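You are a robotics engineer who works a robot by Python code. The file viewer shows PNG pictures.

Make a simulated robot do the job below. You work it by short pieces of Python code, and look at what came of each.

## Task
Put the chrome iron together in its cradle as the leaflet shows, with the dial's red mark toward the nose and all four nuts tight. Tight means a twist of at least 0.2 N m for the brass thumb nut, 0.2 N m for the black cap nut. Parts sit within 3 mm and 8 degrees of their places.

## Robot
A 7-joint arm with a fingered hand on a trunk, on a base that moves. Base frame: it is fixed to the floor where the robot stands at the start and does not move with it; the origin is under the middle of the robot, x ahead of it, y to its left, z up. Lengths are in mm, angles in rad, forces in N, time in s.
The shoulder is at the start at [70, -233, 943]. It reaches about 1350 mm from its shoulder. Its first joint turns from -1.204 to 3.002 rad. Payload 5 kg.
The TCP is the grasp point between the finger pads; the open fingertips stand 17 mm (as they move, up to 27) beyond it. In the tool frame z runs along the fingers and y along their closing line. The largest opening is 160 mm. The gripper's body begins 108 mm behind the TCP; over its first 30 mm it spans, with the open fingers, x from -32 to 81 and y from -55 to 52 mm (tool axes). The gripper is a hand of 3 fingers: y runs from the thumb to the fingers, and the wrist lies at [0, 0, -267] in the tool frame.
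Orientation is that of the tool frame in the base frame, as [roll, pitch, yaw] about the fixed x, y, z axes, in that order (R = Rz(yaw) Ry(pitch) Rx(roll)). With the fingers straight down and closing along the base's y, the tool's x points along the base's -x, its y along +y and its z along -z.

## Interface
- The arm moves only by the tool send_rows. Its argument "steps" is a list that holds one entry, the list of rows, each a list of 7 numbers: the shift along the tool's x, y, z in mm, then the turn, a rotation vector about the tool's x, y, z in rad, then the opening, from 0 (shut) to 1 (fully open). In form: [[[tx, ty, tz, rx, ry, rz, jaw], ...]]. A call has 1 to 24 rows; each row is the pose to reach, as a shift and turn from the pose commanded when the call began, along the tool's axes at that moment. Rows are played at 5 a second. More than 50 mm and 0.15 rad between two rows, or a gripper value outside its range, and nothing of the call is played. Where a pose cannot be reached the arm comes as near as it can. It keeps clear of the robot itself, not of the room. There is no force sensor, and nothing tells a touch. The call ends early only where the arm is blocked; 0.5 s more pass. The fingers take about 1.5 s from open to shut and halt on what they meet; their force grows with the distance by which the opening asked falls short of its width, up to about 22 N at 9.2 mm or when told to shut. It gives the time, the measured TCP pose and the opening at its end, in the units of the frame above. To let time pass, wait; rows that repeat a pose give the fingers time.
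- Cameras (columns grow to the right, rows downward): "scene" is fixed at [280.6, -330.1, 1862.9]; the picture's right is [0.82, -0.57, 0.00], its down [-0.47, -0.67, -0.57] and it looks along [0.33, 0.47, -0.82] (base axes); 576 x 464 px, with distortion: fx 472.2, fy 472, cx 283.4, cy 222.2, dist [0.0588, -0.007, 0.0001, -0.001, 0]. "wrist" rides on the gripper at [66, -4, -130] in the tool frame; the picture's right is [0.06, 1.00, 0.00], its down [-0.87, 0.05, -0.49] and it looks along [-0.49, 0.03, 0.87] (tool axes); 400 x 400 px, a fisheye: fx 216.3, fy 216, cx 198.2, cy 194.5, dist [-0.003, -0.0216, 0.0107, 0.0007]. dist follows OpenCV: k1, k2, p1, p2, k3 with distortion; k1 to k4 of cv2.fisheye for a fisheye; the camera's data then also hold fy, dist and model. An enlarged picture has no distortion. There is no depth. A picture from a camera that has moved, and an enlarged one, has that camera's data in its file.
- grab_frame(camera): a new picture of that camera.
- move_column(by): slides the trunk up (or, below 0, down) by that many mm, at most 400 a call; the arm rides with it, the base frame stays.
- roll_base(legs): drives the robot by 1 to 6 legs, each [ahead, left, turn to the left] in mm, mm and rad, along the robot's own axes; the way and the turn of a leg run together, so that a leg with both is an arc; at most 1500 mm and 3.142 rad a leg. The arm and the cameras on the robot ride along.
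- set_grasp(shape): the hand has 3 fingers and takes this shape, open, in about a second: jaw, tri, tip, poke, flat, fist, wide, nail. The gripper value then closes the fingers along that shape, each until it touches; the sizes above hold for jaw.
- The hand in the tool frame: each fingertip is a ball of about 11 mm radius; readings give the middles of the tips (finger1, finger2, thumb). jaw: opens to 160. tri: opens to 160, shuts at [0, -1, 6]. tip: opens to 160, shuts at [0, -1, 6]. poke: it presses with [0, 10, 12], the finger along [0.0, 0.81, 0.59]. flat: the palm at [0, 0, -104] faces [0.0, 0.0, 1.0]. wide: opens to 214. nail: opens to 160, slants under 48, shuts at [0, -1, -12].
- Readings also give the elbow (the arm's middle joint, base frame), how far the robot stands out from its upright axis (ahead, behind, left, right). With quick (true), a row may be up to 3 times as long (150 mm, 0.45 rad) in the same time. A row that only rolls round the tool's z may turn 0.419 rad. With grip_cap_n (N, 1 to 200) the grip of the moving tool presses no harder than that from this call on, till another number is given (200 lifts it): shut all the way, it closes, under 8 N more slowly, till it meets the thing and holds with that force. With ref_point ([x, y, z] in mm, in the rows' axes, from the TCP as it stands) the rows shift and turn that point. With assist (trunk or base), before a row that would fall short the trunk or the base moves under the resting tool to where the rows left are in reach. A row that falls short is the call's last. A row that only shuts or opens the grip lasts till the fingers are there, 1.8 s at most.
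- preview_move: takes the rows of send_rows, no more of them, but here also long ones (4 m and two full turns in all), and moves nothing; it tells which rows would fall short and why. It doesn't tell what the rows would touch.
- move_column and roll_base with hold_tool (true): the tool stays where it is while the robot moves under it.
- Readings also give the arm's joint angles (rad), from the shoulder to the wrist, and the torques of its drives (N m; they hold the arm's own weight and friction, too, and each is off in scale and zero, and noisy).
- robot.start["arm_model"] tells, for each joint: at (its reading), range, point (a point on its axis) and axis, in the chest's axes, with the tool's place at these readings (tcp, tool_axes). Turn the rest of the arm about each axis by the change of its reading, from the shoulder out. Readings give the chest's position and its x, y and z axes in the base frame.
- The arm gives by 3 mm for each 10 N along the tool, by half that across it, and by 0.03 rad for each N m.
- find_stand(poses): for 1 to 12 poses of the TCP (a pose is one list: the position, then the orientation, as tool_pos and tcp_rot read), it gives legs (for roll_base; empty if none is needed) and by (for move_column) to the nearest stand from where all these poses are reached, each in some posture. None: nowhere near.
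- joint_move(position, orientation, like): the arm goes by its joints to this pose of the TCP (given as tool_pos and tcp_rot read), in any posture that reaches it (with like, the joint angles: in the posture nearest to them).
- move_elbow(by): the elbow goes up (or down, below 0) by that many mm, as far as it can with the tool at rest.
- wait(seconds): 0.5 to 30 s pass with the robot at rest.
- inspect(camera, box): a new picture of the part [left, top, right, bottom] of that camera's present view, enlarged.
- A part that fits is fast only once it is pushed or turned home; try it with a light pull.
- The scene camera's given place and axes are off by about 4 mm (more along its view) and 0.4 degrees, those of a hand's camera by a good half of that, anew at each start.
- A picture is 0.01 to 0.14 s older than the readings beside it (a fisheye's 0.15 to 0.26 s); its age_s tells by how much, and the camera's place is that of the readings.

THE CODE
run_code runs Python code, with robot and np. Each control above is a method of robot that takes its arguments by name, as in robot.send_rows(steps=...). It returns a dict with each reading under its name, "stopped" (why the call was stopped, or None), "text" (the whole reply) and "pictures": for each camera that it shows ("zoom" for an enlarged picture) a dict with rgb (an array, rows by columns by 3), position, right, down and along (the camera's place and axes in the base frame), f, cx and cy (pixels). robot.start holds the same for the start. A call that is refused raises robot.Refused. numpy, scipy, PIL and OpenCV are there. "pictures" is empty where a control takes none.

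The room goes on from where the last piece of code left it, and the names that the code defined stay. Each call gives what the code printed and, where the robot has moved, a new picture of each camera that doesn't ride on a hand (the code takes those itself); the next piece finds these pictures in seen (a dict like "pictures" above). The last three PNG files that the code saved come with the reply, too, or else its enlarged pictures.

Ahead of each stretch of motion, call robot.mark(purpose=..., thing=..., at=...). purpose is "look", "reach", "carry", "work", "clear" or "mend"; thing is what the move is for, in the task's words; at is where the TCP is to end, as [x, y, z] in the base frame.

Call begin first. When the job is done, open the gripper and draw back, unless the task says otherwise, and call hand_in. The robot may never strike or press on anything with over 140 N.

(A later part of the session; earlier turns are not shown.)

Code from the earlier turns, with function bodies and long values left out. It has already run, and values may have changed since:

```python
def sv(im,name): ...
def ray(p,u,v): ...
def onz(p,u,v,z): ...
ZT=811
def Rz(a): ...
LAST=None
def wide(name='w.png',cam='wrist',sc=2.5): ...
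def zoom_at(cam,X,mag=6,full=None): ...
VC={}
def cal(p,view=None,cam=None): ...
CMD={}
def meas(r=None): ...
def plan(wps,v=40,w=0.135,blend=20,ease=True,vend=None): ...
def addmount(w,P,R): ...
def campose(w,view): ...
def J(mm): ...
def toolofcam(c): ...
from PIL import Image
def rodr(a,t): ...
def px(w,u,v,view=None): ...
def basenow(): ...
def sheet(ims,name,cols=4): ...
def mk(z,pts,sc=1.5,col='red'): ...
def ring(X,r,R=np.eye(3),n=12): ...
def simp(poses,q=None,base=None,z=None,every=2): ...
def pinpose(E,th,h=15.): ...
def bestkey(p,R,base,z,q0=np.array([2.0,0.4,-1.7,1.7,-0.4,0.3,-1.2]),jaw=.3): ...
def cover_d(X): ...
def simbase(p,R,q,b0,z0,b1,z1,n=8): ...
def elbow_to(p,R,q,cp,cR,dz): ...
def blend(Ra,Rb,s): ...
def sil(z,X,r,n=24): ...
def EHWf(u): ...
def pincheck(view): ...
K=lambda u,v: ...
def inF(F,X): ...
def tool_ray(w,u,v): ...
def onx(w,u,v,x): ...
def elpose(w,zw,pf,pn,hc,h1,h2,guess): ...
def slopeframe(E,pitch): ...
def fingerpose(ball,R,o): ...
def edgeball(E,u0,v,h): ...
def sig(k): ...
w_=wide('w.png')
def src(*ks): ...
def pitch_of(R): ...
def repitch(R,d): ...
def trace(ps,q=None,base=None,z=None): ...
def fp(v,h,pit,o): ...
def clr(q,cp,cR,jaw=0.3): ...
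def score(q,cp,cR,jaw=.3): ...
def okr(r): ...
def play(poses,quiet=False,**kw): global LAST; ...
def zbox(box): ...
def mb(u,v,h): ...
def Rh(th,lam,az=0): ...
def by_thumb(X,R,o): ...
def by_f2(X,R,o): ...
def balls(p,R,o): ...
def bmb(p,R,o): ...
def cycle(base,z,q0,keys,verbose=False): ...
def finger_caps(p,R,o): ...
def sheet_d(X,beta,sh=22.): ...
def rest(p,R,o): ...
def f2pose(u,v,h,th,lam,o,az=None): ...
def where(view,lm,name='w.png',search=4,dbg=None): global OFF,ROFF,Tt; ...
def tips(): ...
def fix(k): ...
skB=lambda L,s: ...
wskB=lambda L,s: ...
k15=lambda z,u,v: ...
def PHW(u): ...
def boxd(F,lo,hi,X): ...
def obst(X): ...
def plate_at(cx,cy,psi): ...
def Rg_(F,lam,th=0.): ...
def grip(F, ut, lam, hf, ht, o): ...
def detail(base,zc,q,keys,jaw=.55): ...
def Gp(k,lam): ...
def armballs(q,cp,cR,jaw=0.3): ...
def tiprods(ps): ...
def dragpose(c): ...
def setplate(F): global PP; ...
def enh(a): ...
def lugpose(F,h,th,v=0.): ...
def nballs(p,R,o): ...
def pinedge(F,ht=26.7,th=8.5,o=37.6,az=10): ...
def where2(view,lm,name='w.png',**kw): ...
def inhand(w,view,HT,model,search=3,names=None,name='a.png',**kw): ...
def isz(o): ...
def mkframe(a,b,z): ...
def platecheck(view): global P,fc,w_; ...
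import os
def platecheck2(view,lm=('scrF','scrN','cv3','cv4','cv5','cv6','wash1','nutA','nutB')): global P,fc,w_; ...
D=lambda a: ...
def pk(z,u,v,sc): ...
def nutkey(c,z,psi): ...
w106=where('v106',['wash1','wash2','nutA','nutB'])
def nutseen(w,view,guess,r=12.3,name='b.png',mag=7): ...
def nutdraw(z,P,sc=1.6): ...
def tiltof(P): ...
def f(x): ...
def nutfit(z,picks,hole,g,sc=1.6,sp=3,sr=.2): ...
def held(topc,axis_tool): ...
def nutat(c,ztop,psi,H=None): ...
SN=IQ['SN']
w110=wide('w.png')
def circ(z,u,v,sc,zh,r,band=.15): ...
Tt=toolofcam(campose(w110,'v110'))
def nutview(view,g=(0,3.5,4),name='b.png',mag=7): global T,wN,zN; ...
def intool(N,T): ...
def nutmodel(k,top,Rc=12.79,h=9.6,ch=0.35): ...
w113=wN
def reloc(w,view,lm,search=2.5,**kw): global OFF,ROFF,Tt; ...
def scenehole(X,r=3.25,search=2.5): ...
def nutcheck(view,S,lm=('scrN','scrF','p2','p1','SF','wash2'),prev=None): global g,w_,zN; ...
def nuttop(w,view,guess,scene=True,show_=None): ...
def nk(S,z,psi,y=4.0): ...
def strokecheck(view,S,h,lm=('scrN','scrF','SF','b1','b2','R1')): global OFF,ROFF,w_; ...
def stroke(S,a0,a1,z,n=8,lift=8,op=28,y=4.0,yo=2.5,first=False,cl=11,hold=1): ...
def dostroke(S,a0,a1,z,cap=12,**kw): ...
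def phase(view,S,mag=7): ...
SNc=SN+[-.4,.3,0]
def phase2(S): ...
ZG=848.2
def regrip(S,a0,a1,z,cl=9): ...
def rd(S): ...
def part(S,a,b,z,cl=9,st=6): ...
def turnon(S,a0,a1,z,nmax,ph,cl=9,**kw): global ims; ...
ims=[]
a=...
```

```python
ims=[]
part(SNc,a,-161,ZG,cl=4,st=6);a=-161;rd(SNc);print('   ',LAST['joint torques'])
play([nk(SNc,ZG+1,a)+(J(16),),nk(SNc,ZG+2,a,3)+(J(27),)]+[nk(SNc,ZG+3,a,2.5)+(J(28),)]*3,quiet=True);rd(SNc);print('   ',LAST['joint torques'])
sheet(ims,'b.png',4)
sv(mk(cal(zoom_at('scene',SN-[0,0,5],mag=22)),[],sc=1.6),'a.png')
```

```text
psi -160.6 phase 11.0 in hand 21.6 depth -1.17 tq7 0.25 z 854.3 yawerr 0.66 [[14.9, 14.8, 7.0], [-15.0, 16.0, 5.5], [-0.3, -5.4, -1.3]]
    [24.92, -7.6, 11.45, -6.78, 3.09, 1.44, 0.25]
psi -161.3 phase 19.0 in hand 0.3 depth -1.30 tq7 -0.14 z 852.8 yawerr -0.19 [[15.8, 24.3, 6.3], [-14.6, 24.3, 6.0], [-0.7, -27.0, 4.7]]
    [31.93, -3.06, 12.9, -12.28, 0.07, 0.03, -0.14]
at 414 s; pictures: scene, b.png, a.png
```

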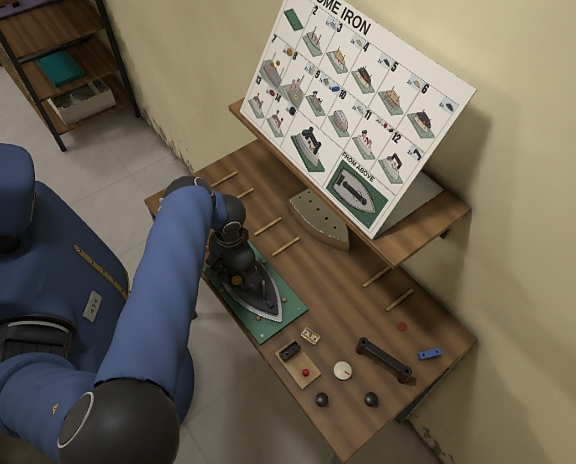

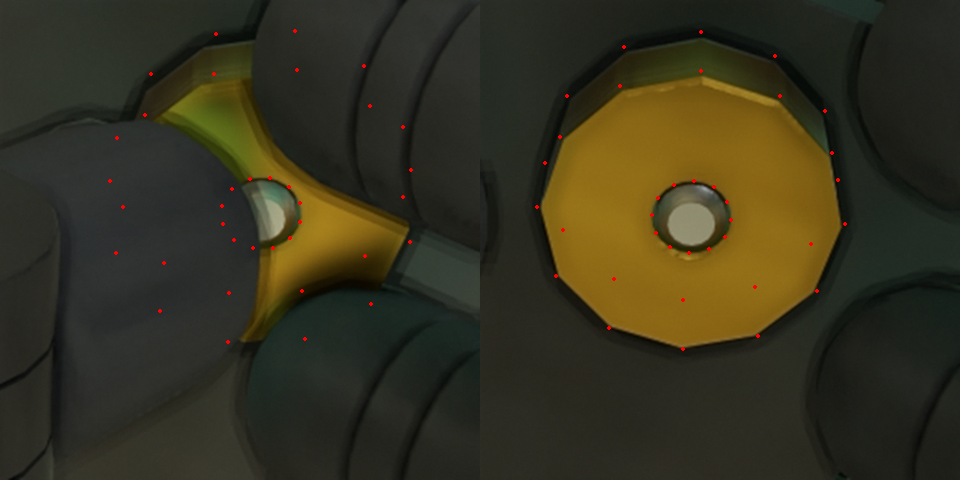

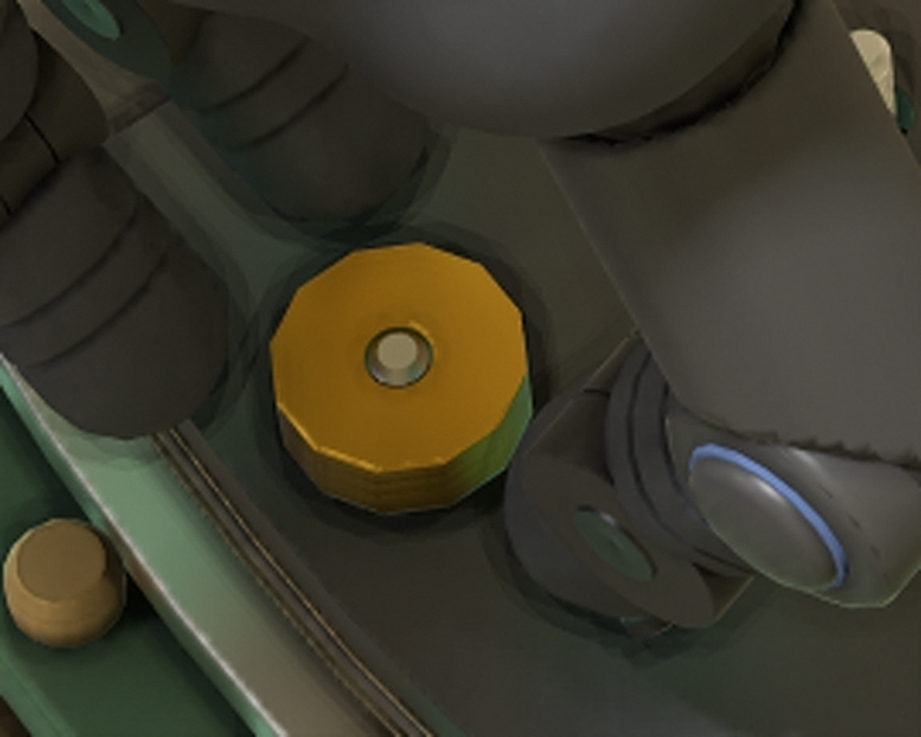

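```python
ims=[]
ps=stroke(SNc,-80,-161,ZG,cl=4)[1:11];ps+=[ps[-1]]*3;play(ps,quiet=True,quick=True,grip_cap_n=200);rd(SNc)
a=-80
for d in (18,16,16):
    part(SNc,a,a-d,ZG,cl=4,st=6);a-=d;rd(SNc);print('   ',LAST['joint torques'])
    if LAST['joint torques'][6]>.45: break
sheet(ims,'b.png',4)
```

```text
psi -80.1 phase 28.0 in hand 18.1 depth -1.21 tq7 -0.30 z 853.0 yawerr -0.06 [[14.9, 13.3, 5.7], [-15.0, 14.1, 5.0], [-0.1, -6.1, -1.5]]
psi -97.3 phase 24.5 in hand 1.8 depth 2.97 tq7 0.37 z 853.6 yawerr 0.97 [[14.9, 15.2, 7.3], [-14.8, 14.4, 5.6], [-0.1, -6.1, -1.5]]
    [25.7, -5.55, 7.74, -4.13, -0.57, 2.16, 0.37]
psi -112.7 phase 23.5 in hand 16.2 depth 2.32 tq7 0.72 z 854.3 yawerr 1.56 [[14.9, 15.2, 7.3], [-14.9, 16.7, 6.3], [-0.1, -6.1, -1.5]]
    [23.32, -7.92, 8.94, -3.96, 1.39, 2.78, 0.72]
at 420 s; pictures: scene, b.png
```

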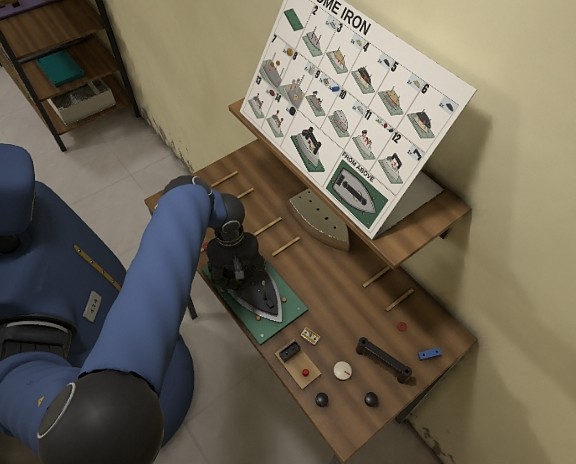

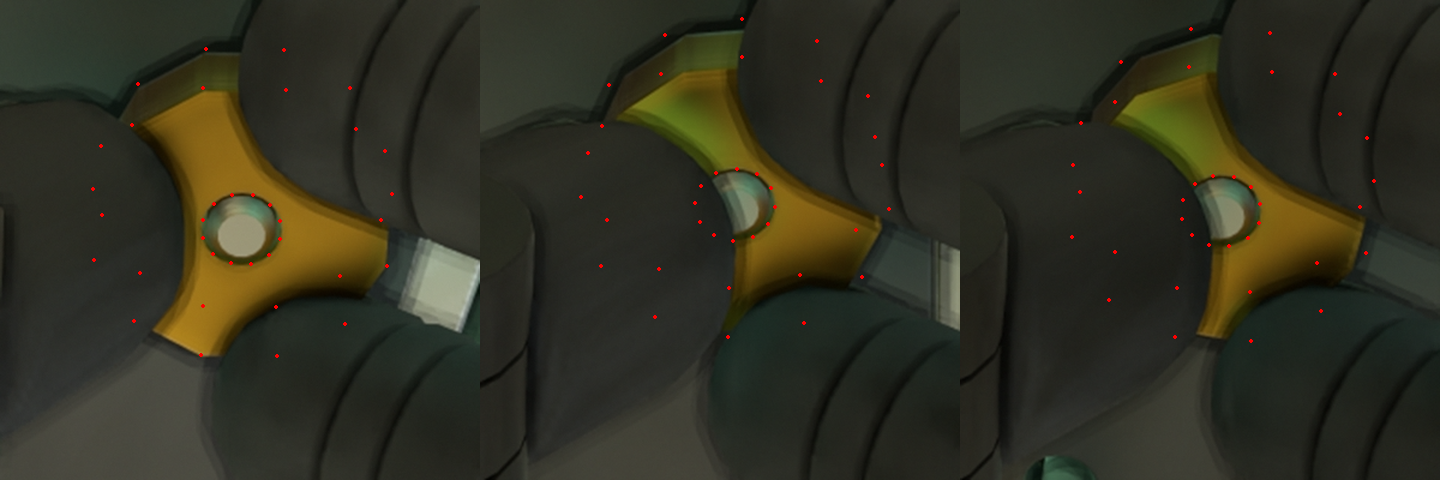

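```python
for nm,w,v,pts in (('110',w110,'v110',[(92,192),(297,207),(297,231),(90,211),(360,6)]),('106',w106,'v106',[(143,274),(143,296),(143,461),(138,476),(10,422)])):
    print(nm,[onz(*px(w,*p,v),ZT+8)[:2].round(1) for p in pts])
VC['v113']=np.zeros(6)
sv(np.array(Image.fromarray(w113['rgb']).resize((1000,1000),Image.LANCZOS)),'a.png')
zs=cal(zoom_at('scene',[620,430,808.],mag=6));sv(mk(zs,[],sc=1.8),'b.png');zs6=zs
```

```text
110 [array([695. , 489.9]), array([607.9, 483.8]), array([605.8, 491.4]), array([694.4, 497.2]), array([609.8, 413.8])]
106 [array([611. , 403.8]), array([609.6, 412.1]), array([604.7, 482.6]), array([607.6, 491.1]), array([693.8, 488.7])]
at 420 s; pictures: a.png, b.png
```

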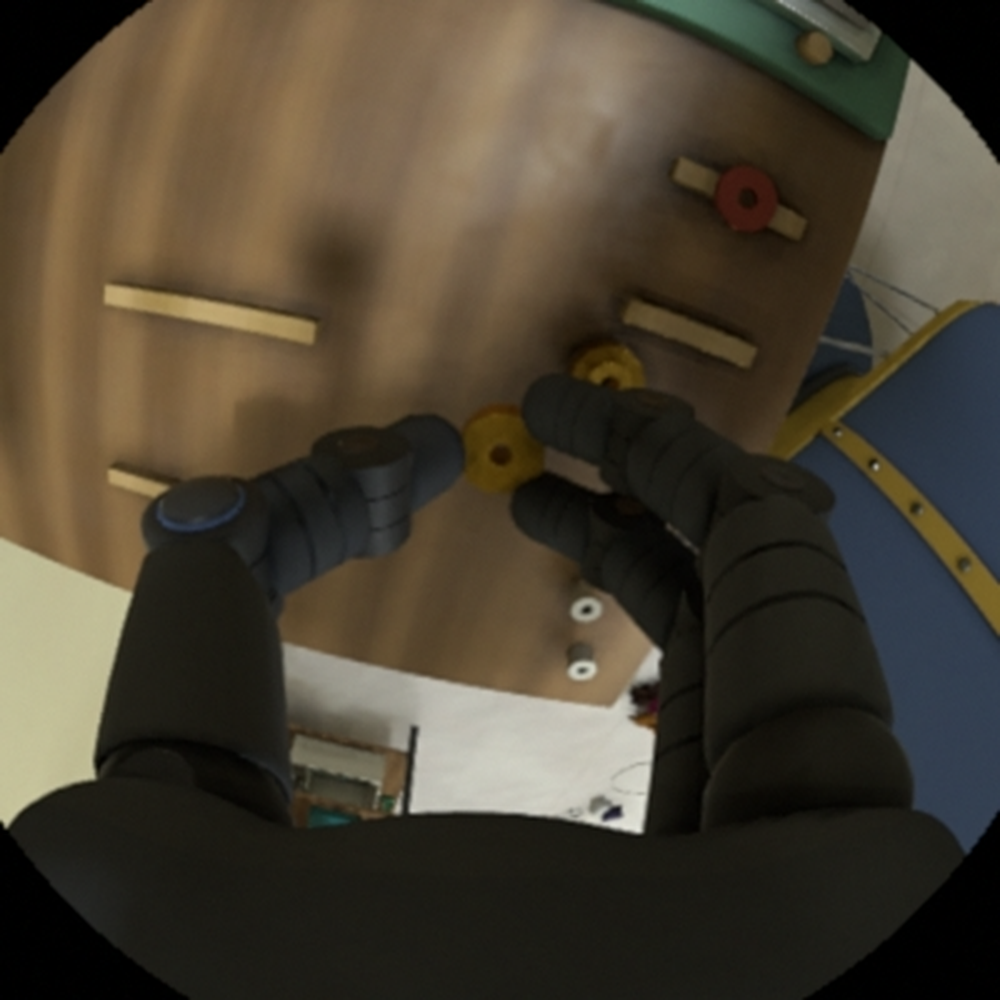

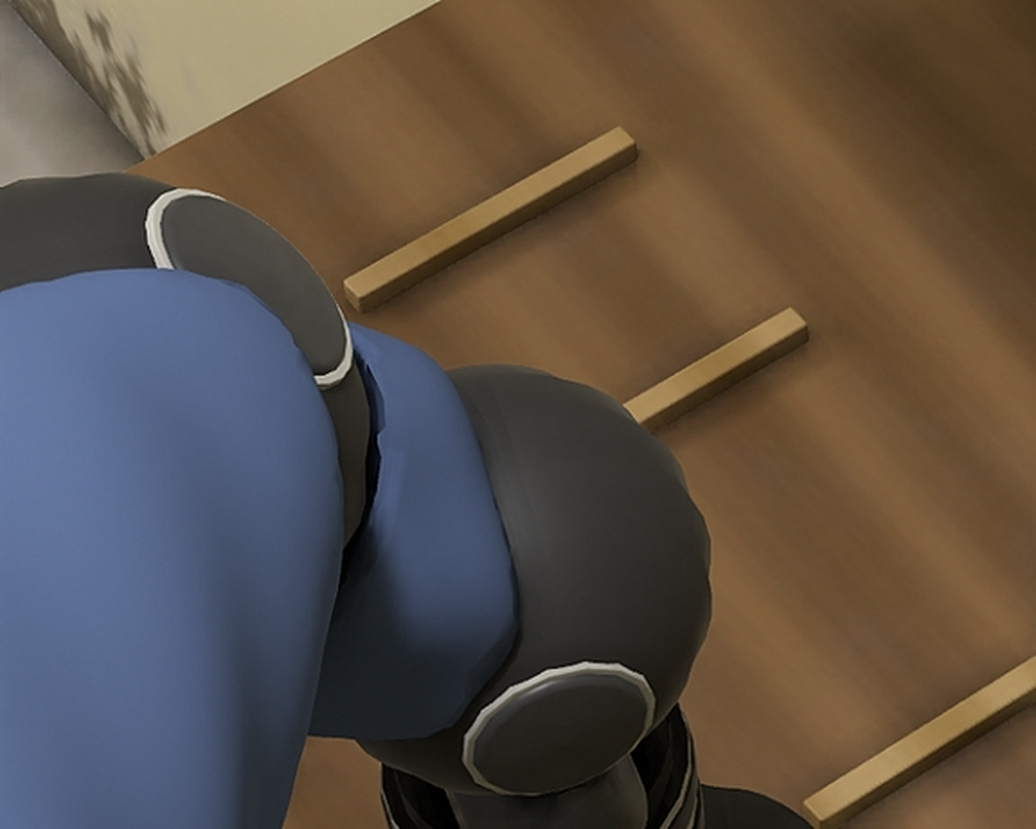

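```python
Xi=np.array([514.,394,811.5])
STK=np.array([624.,404.9,ZT]);sa=np.radians(3.8);sU=np.array([np.cos(sa),np.sin(sa),0]);sN=np.array([-np.sin(sa),np.cos(sa),0])
def Rflip(lean,tilt): return rodr(sN,-np.radians(lean))@rodr(sU,np.radians(tilt))@D(-180+np.degrees(sa))
print(Rflip(15,15))
def thumbkey(s,h,R,o): return (STK+sN*s+[0,0,h]-R@[0,-o/2-12,5],R)
k0=(meas()[0],meas()[1])
for lean in (10,15,20):
    Rf=Rflip(lean,15)
    keys=[k0,(k0[0]+[0,0,110],D(-125)),(Xi+[0,0,60],D(-130)),(Xi+[0,0,4],D(-130)),(np.array([605,380,816.]),D(-176)),(np.array([620,375,816.]),Rflip(lean,0)),thumbkey(-40,13,Rf,70),thumbkey(5,45,Rf,70)]
    print(lean,cycle(basenow(),898,np.array(LAST['joint angles']),keys,verbose=lean==15)[0])
```

```text
[[-0.96 -0.13  0.23]
 [-0.06  0.96  0.27]
 [-0.26  0.25 -0.93]]
10 {'shelf': 16, 'wall': 206, 'rods': 36, 'table': 49, 'back': 281, 'cover': 116, 'm': 28}
[ 2.67  0.44 -1.93  2.11 -1.17  0.92  0.22] {'shelf': 113, 'wall': 296, 'rods': 87, 'table': 202, 'back': 281, 'cover': 267, 'm': 29} [ 144. -102. 1359.]
[ 2.51  0.12 -1.68  2.13 -0.98  0.77  0.83] {'shelf': 92, 'wall': 280, 'rods': 135, 'table': 109, 'back': 332, 'cover': 196, 'm': 37} [ 306.   11. 1349.]
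[ 2.44  0.09 -1.71  2.18 -0.96  0.66  0.87] {'shelf': 97, 'wall': 280, 'rods': 126, 'table': 53, 'back': 342, 'cover': 176, 'm': 32} [ 340.   12. 1327.]
[ 2.37  0.05 -1.77  1.99 -1.06  0.66  1.47] {'shelf': 16, 'wall': 206, 'rods': 122, 'table': 54, 'back': 354, 'cover': 125, 'm': 31} [ 379.   17. 1297.]
[ 2.39  0.1  -1.75  2.13 -1.02  0.38  1.57] {'shelf': 67, 'wall': 223, 'rods': 117, 'table': 50, 'back': 347, 'cover': 124, 'm': 36} [ 357.   -5. 1306.]
[ 2.28  0.21 -1.69  2.14 -0.88  0.36  1.55] {'shelf': 61, 'wall': 225, 'rods': 130, 'table': 48, 'back': 347, 'cover': 120, 'm': 37} [ 360.  -76. 1259.]
[ 2.32  0.15 -1.64  2.09 -0.89  0.4   1.61] {'shelf': 53, 'wall': 226, 'rods': 175, 'table': 80, 'back': 350, 'cover': 148, 'm': 41} [ 365.  -39. 1280.]
15 {'shelf': 16, 'wall': 206, 'rods': 36, 'table': 48, 'back': 281, 'cover': 120, 'm': 28}
20 {'shelf': 16, 'wall': 206, 'rods': 36, 'table': 47, 'back': 281, 'cover': 124, 'm': 28}
at 420 s; pictures: none, as the robot has not moved
```

```python
robot.mark(purpose='clear',thing='brass thumb nut',at=[503,172,945])
ps=[nk(SNc,ZG+1,a)+(J(16),),nk(SNc,ZG+2,a,3)+(J(27),),nk(SNc,ZG+4,a,2.5)+(J(29),)]
play(ps+[ps[-1]],quiet=True);ims=[];rd(SNc)
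robot.mark(purpose='mend',thing='dropped brass thumb nut',at=[517,397,816])
OFF=np.array([6.3,-1.2,0.3])
k=fix(nutkey(Xi,ZT+15.8+28,-130))
ps=plan([(CMD['p']+[-1,0,98],None,J(30)),(CMD['p']+[3,70,105],k[1],J(34)),(k[0]+[0,-20,35],k[1],J(36)),(k[0],k[1],J(36),22)],v=42)
simp(ps,every=0);print(tiprods(ps),len(ps))
play(ps+[ps[-1]]*2);print(LAST['fingertips'])
w121=where('v121',['wash2','b1','b2']);os.remove('dbg.png')
z121=cal(zoom_at('wrist',Xi,mag=8,full=cal(w121,'v121')),'v121');sv(mk(z121,ring(Xi,8),sc=2),'b.png')
```

```text
psi -114.0 phase 16.0 in hand 10.0 depth -1.25 tq7 -0.13 z 852.1 yawerr 0.07 [[14.8, 24.7, 6.3], [-15.1, 25.0, 5.5], [-0.1, -28.0, 5.1]]
worst {'shelf': 97, 'wall': 283, 'rods': 34, 'table': 81, 'back': 285, 'cover': 187, 'm': 25}
14 11
t 423.6 pos [515.0, 393.2, 845.3] rot [-3.14, 0.0, -2.276] open 36.1 stopped None
  q [ 2.48  0.11 -1.68  2.17 -0.98  0.71  0.86] elbow [326.9, 6.3, 1340.3] base [77.7, 437.4, -0.497] chest z 898.0 shelf: 203.0 138.0 138.0
  err [ 5.   -0.07  2.18] [-0.06  0.13 -0.26] {'shelf': 92, 'wall': 277, 'rods': 133, 'table': 83, 'back': 342, 'cover': 181}
[[15.0, 27.6, 5.9], [-15.3, 29.2, 5.8], [0.1, -30.0, 5.8]]
loc v121 ['wash2'] res [0.] world corr [ 0.45 -0.36  0.11] [-0.01 -0.01  0.  ] sd [0.96 1.68 2.56]
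true-cmd [ 6.78 -0.73  1.02] [-0.07  0.19 -0.15]
at 424 s; pictures: scene, w.png, b.png
```

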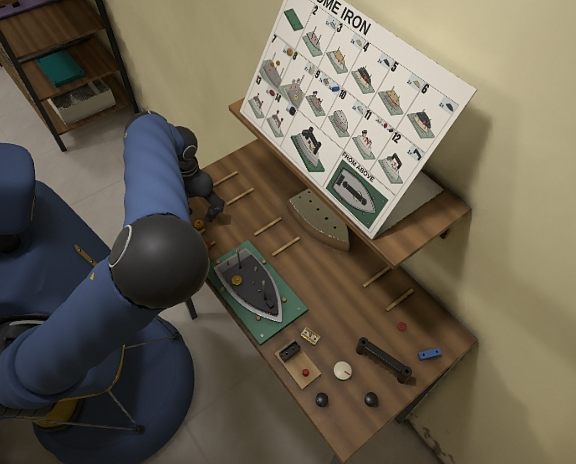

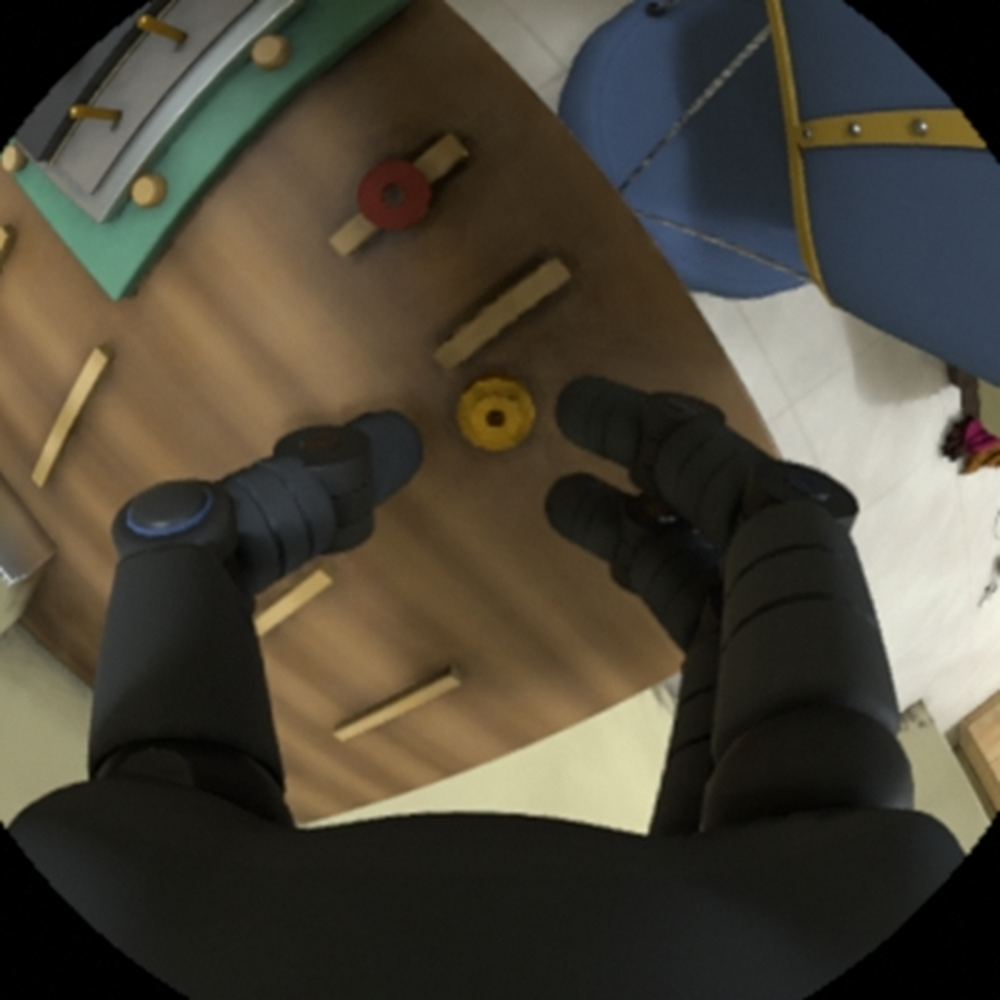

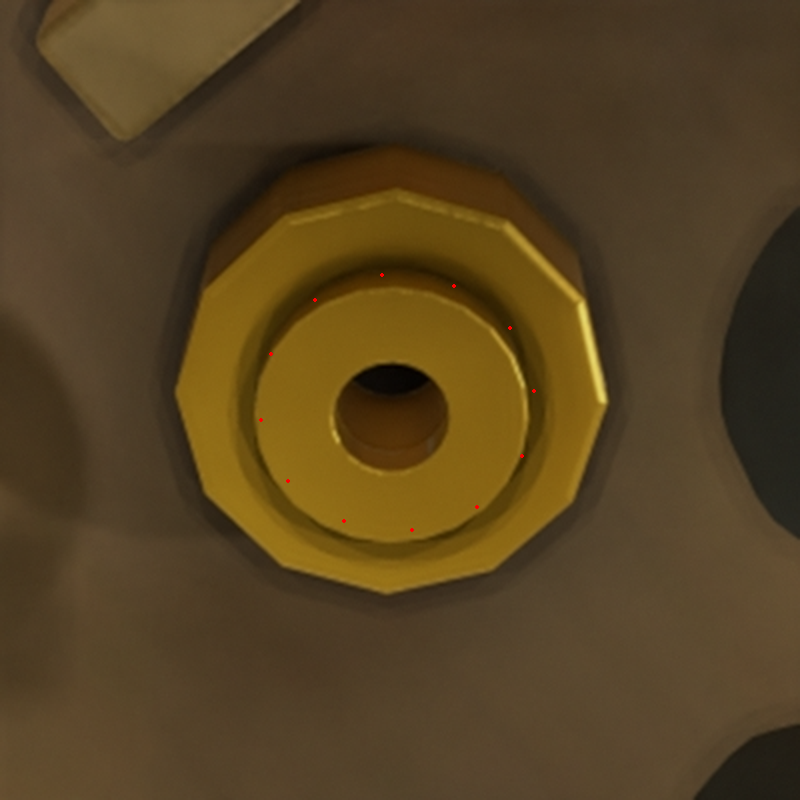

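```python
cs=[(398,188),(285,214),(203,295),(176,392),(206,494),(286,567),(388,593),(494,571),(573,501),(607,404),(584,302),(508,219)]
Ni=nutfit(z121,[(k,1,u,v) for k,(u,v) in enumerate(cs)],None,(Xi-[0,0,3],Rz(np.radians(-128))),sc=2,sp=10,sr=1e-4)
phi=np.degrees(np.arctan2(Ni[1][1,0],Ni[1][0,0]));print(Ni[0],phi,phi%30,'in tool',Tt[1].T@(Ni[0]-Tt[0]),Tt[0])
zk=cal(zoom_at('wrist',STK+[0,4,8],mag=7,full=cal(w121,'v121')),'v121')
sv(mk(zk,[STK+sU*u+sN*v+[0,0,8] for u in np.arange(-14,60,6) for v in (0,8)],sc=2),'b.png')
```

```text
fit n 12 res [1.1 1.5 2.7 1.9 0.3 2.1 0.6 1.  0.6 1.3 2.1 1.1] sd [0.07 0.09 0.28] [0.01 0.01 0.1 ]
[514.64 394.42 809.05] -127.6239714568334 22.376028543166598 in tool [-0.08  2.87 35.08] [516.78 392.54 844.14]
at 424 s; pictures: b.png
```

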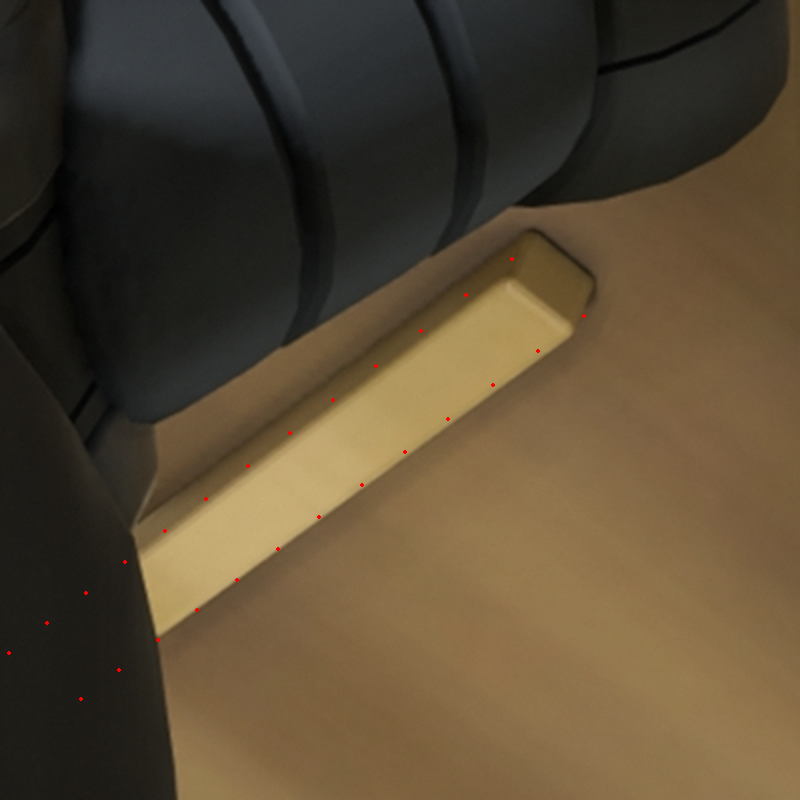

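```python
def lowest(R,o=20): return max((R@np.array(b))[2]*-1+r for b,r in (([15,o/2+8,5.6],10.6),([-15,o/2+8,5.6],10.6),([0,-o/2-9,4.5],11.7)))
def slidekey(c,psi,lean,dz=0.3):
    R=rodr([0,1,0],-np.radians(lean))@D(psi);p=np.r_[c[:2],0]-R@[0,4,11];p[2]=ZT+lowest(R)+dz;return fix((p,R))
OFF=OFF+[0,0,-0.3]
c0=Ni[0];c1=STK+sU*-2+sN*-33
k=slidekey(c0,-130,0)
ps=plan([(k[0]+[0,0,8],k[1],J(33)),(k[0],k[1],J(30),4)],v=14)+[k+(J(22),),k+(J(15),),k+(J(13),),k+(J(13),)]
t=np.linspace(0,1,13)[1:];ss=(1-np.cos(np.pi*t))/2
ps2=[slidekey(c0+(c1-c0)*s_,-130-34.4*s_,7*s_,0.3+min(1,4*s_)*0.8)+(J(13),) for s_ in ss];ps2+=[ps2[-1]]*2
simp(ps+ps2,every=0)
play(ps,grip_cap_n=4.5,quiet=True);print(LAST['fingertips'],meas()[0]-CMD['p'])
play(ps2);print(LAST['fingertips'])
w122=wide('w.png')
```

```text
worst {'shelf': 33, 'wall': 218, 'rods': 118, 'table': 53, 'back': 343, 'cover': 111, 'm': 31}
[[15.2, 19.4, 5.0], [-15.0, 18.5, 5.9], [-0.2, -17.8, 3.2]] [ 5.47 -1.88  1.81]
t 429.6 pos [622.3, 368.1, 820.9] rot [-3.109, 0.118, -2.87] open 12.4 stopped None
  q [ 2.4   0.08 -1.77  2.05 -1.03  0.54  1.3 ] elbow [363.7, 4.2, 1308.8] base [77.7, 437.4, -0.497] chest z 897.9 shelf: 125.0 74.0 74.0
  err [ 5.16 -0.62  2.4 ] [-0.05  0.18 -0.3 ] {'shelf': 28, 'wall': 212, 'rods': 123, 'table': 57, 'back': 353, 'cover': 106}
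[[14.7, 16.3, 5.2], [-14.8, 16.4, 5.9], [-0.4, -15.8, 4.8]]
at 430 s; pictures: scene, w.png
```

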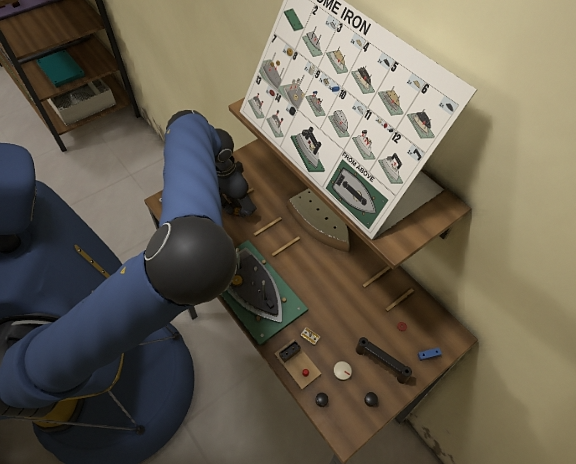

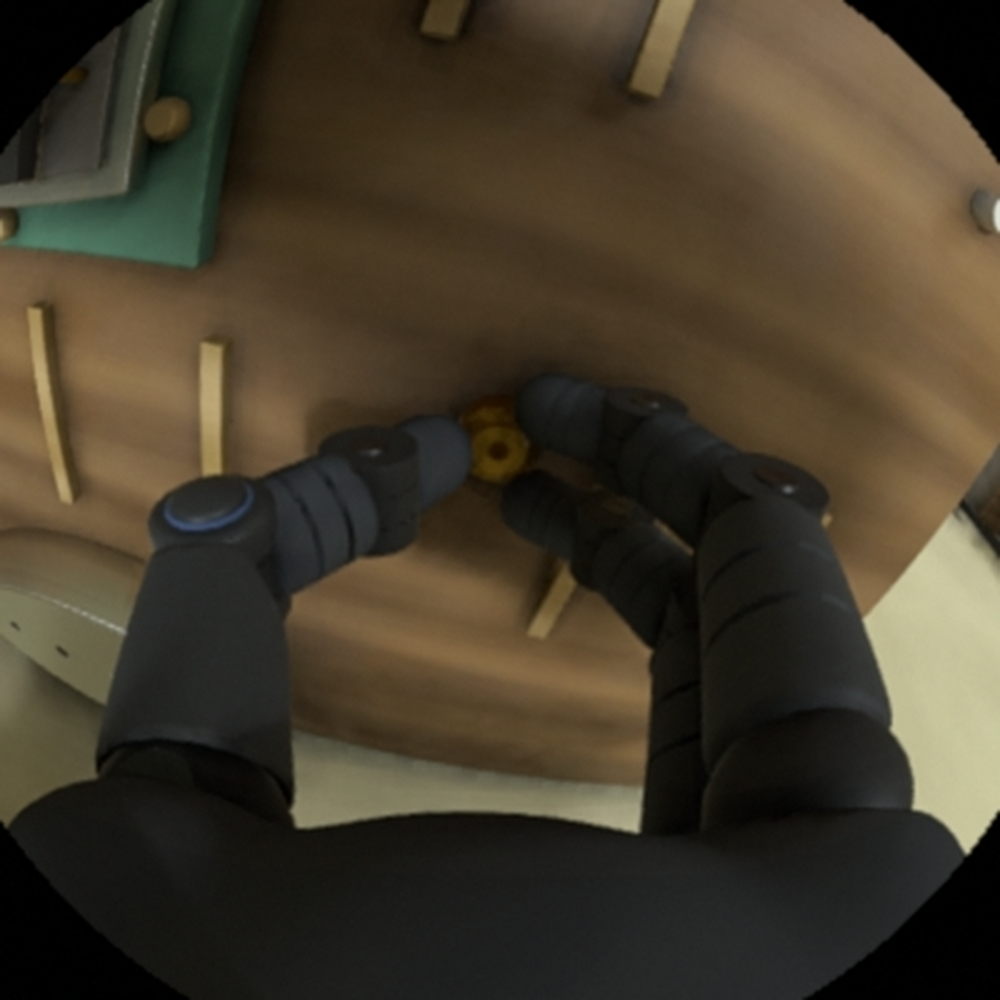

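```python
OFF=meas()[0]-CMD['p']+[0.3,0,-1.2]
Rf=Rflip(15,15);OO=70
STK=STK+sU*-2+sN*0.7
def tk(s,h,o=OO,R=None,u=0): k=thumbkey(s,h,Rf if R is None else R,o);return fix((k[0]+sU*u,k[1]))+(J(o),)
ps=plan([(CMD['p']+[0,0,2],None,J(28)),tk(-62,18,34,blend(CMD['R'],Rf,.75)),tk(-63,17,OO),tk(-62,13.5,OO)],v=10,w=.1)
for p,R,j in ps: print([(round(float((b+OFF-STK)@sN)),round(float((b+OFF-STK)[2]))) for b in balls(p,R,j*160)])
simp(ps,every=0)
play(ps+[ps[-1]]*2);print(LAST['fingertips'])
w123=wide('w.png');addmount(w123,*meas())
```

```text
[(-19, 13), (-12, 17), (-60, 17)]
[(-14, 16), (-9, 20), (-63, 18)]
[(-11, 19), (-7, 25), (-63, 18)]
[(-8, 23), (-5, 30), (-62, 18)]
[(7, 28), (8, 36), (-62, 18)]
[(25, 34), (25, 42), (-63, 16)]
[(28, 32), (28, 40), (-62, 13)]
worst {'shelf': 33, 'wall': 217, 'rods': 106, 'table': 45, 'back': 348, 'cover': 111, 'm': 33}
t 431.9 pos [618.3, 386.6, 832.2] rot [2.88, 0.263, -3.075] open 68.9 stopped None
  q [ 2.29  0.25 -1.69  2.16 -0.89  0.36  1.53] elbow [351.3, -93.3, 1254.9] base [77.7, 437.4, -0.497] chest z 897.7 shelf: 156.0 109.0 109.0
  err [ 5.   -1.34  3.87] [-0.08  0.12 -0.14] {'shelf': 62, 'wall': 228, 'rods': 112, 'table': 50, 'back': 349, 'cover': 120}
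[[14.3, 45.2, 5.4], [-15.4, 45.1, 6.2], [-0.4, -45.4, 3.2]]
at 432 s; pictures: scene, w.png
```

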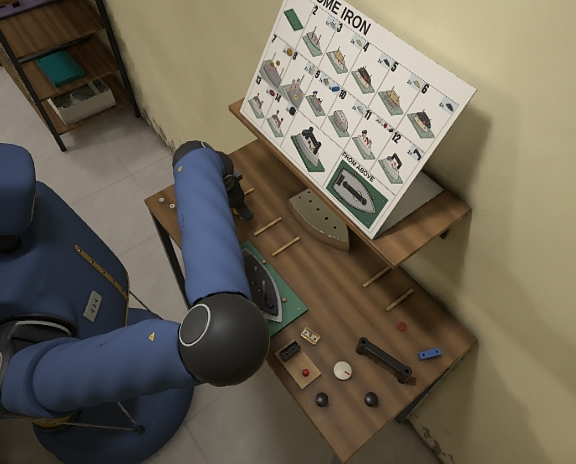

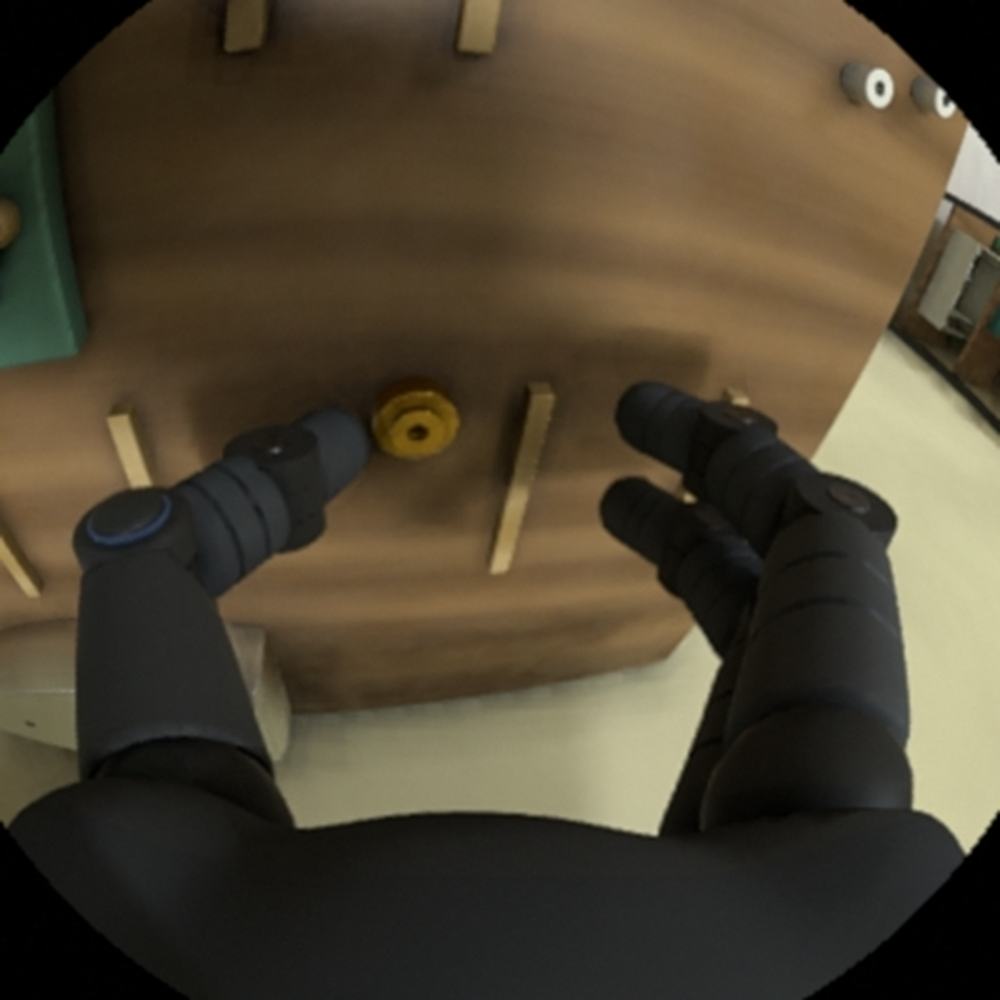

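```python
VC['v123']=np.zeros(6);reloc(w123,'v123',['b2'],search=4);os.remove('dbg.png');fc=cal(w123,'v123')
c=onz(*px(w123,416,424,'v123'),809.05)
za=cal(zoom_at('wrist',c-sN*10,mag=5,full=fc),'v123');zb=cal(zoom_at('wrist',STK+[0,4,8]+sU*10,mag=6,full=fc),'v123')
tb=Tt[0]+Tt[1]@[0,-46,4.5]
sheet([mk(za,[],sc=2.3),mk(zb,[STK+sU*u+sN*v+[0,0,8] for u in np.arange(-10,60,5) for v in (0,8)],sc=2.3)],'b.png',2)
print(c,tb,(tb-STK)@sU,(tb-STK)@sN,OFF)
```

```text
Traceback (most recent call last):
  File "code296", line 3, in reloc
    OBS.pop(view,None);localize(w,view,list(lm),search=search,maxres=.5,sp=3,sr=.004,name='dbg.png')
                       ~~~~~~~~^^^^^^^^^^^^^^^^^^^^^^^^^^^^^^^^^^^^^^^^^^^^^^^^^^^^^^^^^^^^^^^^^^^^^
  File "code54", line 2, in localize
    ob=observe(view,'wrist',names,full=w,search=search,name=name,maxres=maxres)
  File "code32", line 20, in observe
    if name: sheet(ims,name,7)
             ~~~~~^^^^^^^^^^^^
  File "code114", line 2, in sheet
    h=max(m.shape[0] for m in ims);w=max(m.shape[1] for m in ims);cols=min(cols,len(ims));rows=-(-len(ims)//cols)
ValueError: max() iterable argument is empty
at 432 s; pictures: none, as the robot has not moved
```

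```python
VC['v123']=np.zeros(6);fc=cal(w123,'v123');Tt=toolofcam(campose(w123,'v123'))
c=onz(*px(w123,416,424,'v123'),809.05)
za=cal(zoom_at('wrist',c-sN*10,mag=5,full=fc),'v123');zb=cal(zoom_at('wrist',STK+[0,4,8]+sU*10,mag=6,full=fc),'v123')
tb=Tt[0]+Tt[1]@[0,-46,4.5]
sheet([mk(za,[],sc=2.3),mk(zb,[STK+sU*u+sN*v+[0,0,8] for u in np.arange(-10,60,5) for v in (0,8)],sc=2.3)],'b.png',2)
print(c,tb,(tb-STK)@sU,(tb-STK)@sN,Tt[0]-CMD['p'])
```

```text
[622.62 371.04 809.05] [626.42 344.29 815.49] 0.40042225421283956 -61.34140214851552 [ 5.94 -0.75  2.78]
at 432 s; pictures: b.png
```

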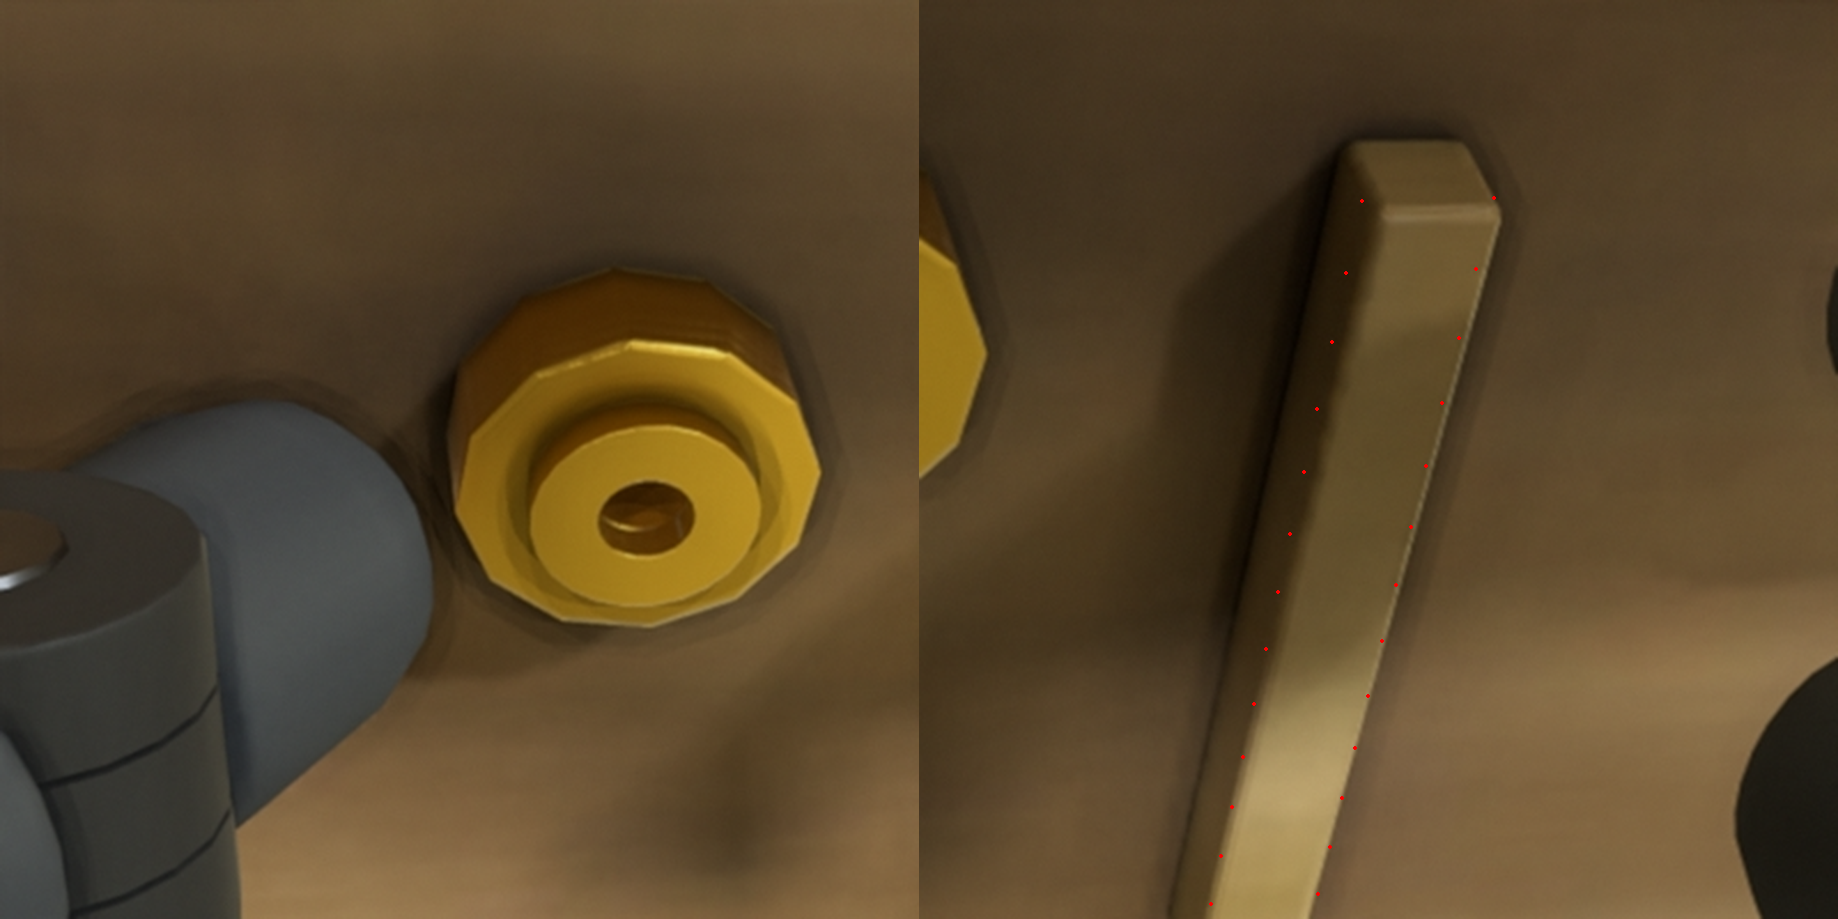

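```python
cs=[(627,340),(537,373),(471,437),(455,512),(492,582),(565,622),(654,627),(738,598),(797,545),(821,472),(797,402),(727,351)]
Nj=nutfit(za,[(k,1,u,v) for k,(u,v) in enumerate(cs)],None,(c,Rz(np.radians(-175))),sc=2.3,sp=10,sr=1e-4)
print(Nj[0],np.degrees(np.arctan2(Nj[1][1,0],Nj[1][0,0]))%30)
for k,u,v in ((0,614,267),(1,521,297),(11,707,280)):
    X=Nj[0]+Nj[1]@nutmodel(k,1);o,d=ray(*pk(za,u,v,2.3));s_=((X[:2]-o[:2])@d[:2])/(d[:2]@d[:2]);print('side height',X[2]-(o+s_*d)[2])
for zt in (ZT,):
  b=[onz(*pk(zb,u,v,2.3),zt) for u,v in ((424,148),(251,915))];print('bottom',[((x-STK)@sU).round(1) for x in b],[((x-STK)@sN).round(1) for x in b])
  for h in (7,8,9):
    t=[onz(*pk(zb,u,v,2.3),zt+h) for u,v in ((459,212),(287,915),(581,215),(393,915))];print(h,[((x-STK)@sU).round(1) for x in t],[((x-STK)@sN).round(1) for x in t])
print('nut u,s',(Nj[0]-STK)@sU,(Nj[0]-STK)@sN)
sv(mk(za,[tb+11.5*(np.cos(a)*za['right']+np.sin(a)*za['down']) for a in np.linspace(-2,2,20)]+[tb],sc=2),'b.png')
```

```text
fit n 12 res [2.  1.9 0.2 1.5 1.1 1.2 0.9 0.8 2.1 0.6 0.5 1.1] sd [0.24 0.07 0.31] [0.01 0.01 0.14]
[623.83 371.6  809.74] 9.337473063499118
side height 8.763100091985507
side height 8.81886057824704
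side height 8.669213243310196
bottom [np.float64(-8.1), np.float64(60.4)] [np.float64(1.5), np.float64(0.4)]
7 [np.float64(-8.5), np.float64(52.4), np.float64(-8.1), np.float64(53.5)] [np.float64(1.6), np.float64(0.3), np.float64(9.1), np.float64(8.5)]
8 [np.float64(-9.2), np.float64(51.2), np.float64(-8.8), np.float64(52.3)] [np.float64(1.1), np.float64(-0.1), np.float64(8.7), np.float64(8.0)]
9 [np.float64(-9.9), np.float64(50.0), np.float64(-9.5), np.float64(51.1)] [np.float64(0.7), np.float64(-0.6), np.float64(8.2), np.float64(7.5)]
nut u,s -0.37730235844540555 -33.91086506368389
at 432 s; pictures: b.png
```

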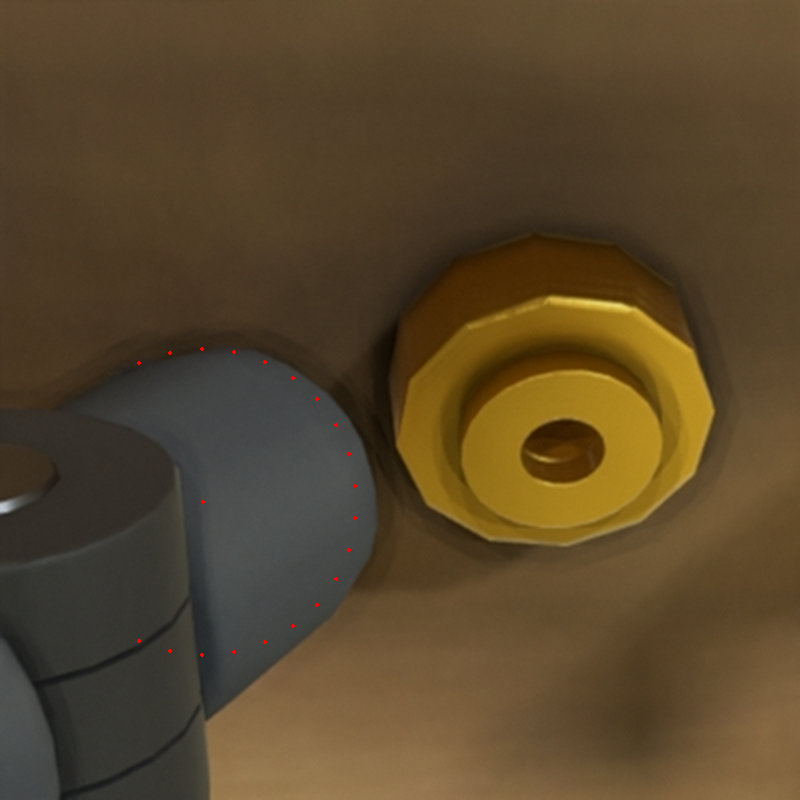

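```python
OFF=Tt[0]-CMD['p']-[0,0,.7];ROFF=Tt[1]@CMD['R'].T
def thumbkey(s,h,R,o): return (STK+sN*s+[0,0,h]-R@[0,-o/2-9.8,4.5],R)
Rf=Tt[1].copy()
Q=np.array([1.4,7.0])
def rot2(v,th): c,s=np.cos(th),np.sin(th);return np.array([v[0]*c+v[1]*s,-v[0]*s+v[1]*c])
def arc(thd,rho=9.7,pre=1.8,a0=22.):
    th=np.radians(thd);hA=8.9-Q[1];hB=0.5-Q[1];a1=a0+np.degrees((hA-hB)/rho)
    an=np.clip(thd,a0,a1);hc=hA-np.radians(an-a0)*rho;n=np.array([-np.cos(np.radians(an)),np.sin(np.radians(an))])
    if thd<=90: piv=Q;v=rot2([-24.7,hc],th)
    else: piv=Q+[hA,0.3];v=rot2([-24.7,hc-hA],th)
    return piv+v+rho*n-pre*v/np.linalg.norm(v)
for t in range(0,131,10): print(t,arc(t).round(1))
s0_,h0_=arc(0)
ps=plan([tk(-57,12.8,u=-.3),tk(s0_-4,12.6,u=-.3),tk(s0_,h0_,u=-.3)+(2.5,)],v=7)
play(ps+[ps[-1]]*2,grip_cap_n=7);print(LAST['fingertips'])
def flipview():
    global Tt,za,w_
    w_=wide('w.png');os.remove('w.png');VC['t']=np.zeros(6);Tt=toolofcam(campose(w_,'t'));tb=Tt[0]+Tt[1]@[0,-44.8,4.5]
    za=cal(zoom_at('wrist',STK+[0,0,12]-sN*8,mag=5,full=cal(w_,'t')),'t');sv(mk(za,[STK+sN*1.4+[0,0,7.3+.7]+sU*u for u in (-5,0,5,10)],sc=2.2),'b.png')
    print('thumb u,s,h',((tb-STK)@sU).round(1),((tb-STK)@sN).round(1),(tb[2]-.7-ZT).round(1),LAST['fingertips'][2])
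flipview()
```

```text
0 [-30.5  12.4]
10 [-29.8  16.3]
20 [-28.5  20.1]
30 [-26.6  23.7]
40 [-24.3  27.1]
50 [-21.6  30.3]
60 [-18.6  33.2]
70 [-15.2  35.7]
80 [-11.6  37.8]
90 [-7.7 39.2]
100 [-3.5 40.5]
110 [ 0.8 40.8]
120 [ 5.  40.3]
130 [ 9.  39.1]
t 434.0 pos [616.6, 414.9, 830.9] rot [2.897, 0.265, -3.071] open 68.4 stopped None
  q [ 2.3   0.19 -1.67  2.15 -0.9   0.35  1.58] elbow [366.4, -63.7, 1267.1] base [77.7, 437.4, -0.497] chest z 898.6 shelf: 157.0 110.0 110.0
  err [ 5.89 -2.61  5.64] [-1.01 -0.06 -0.16] {'shelf': 64, 'wall': 229, 'rods': 137, 'table': 52, 'back': 353, 'cover': 125}
[[14.3, 45.2, 5.4], [-15.4, 45.1, 6.2], [0.3, -46.0, 5.2]]
thumb u,s,h -0.8 -31.3 16.1 [0.3, -46.0, 5.2]
at 434 s; pictures: scene, b.png
```

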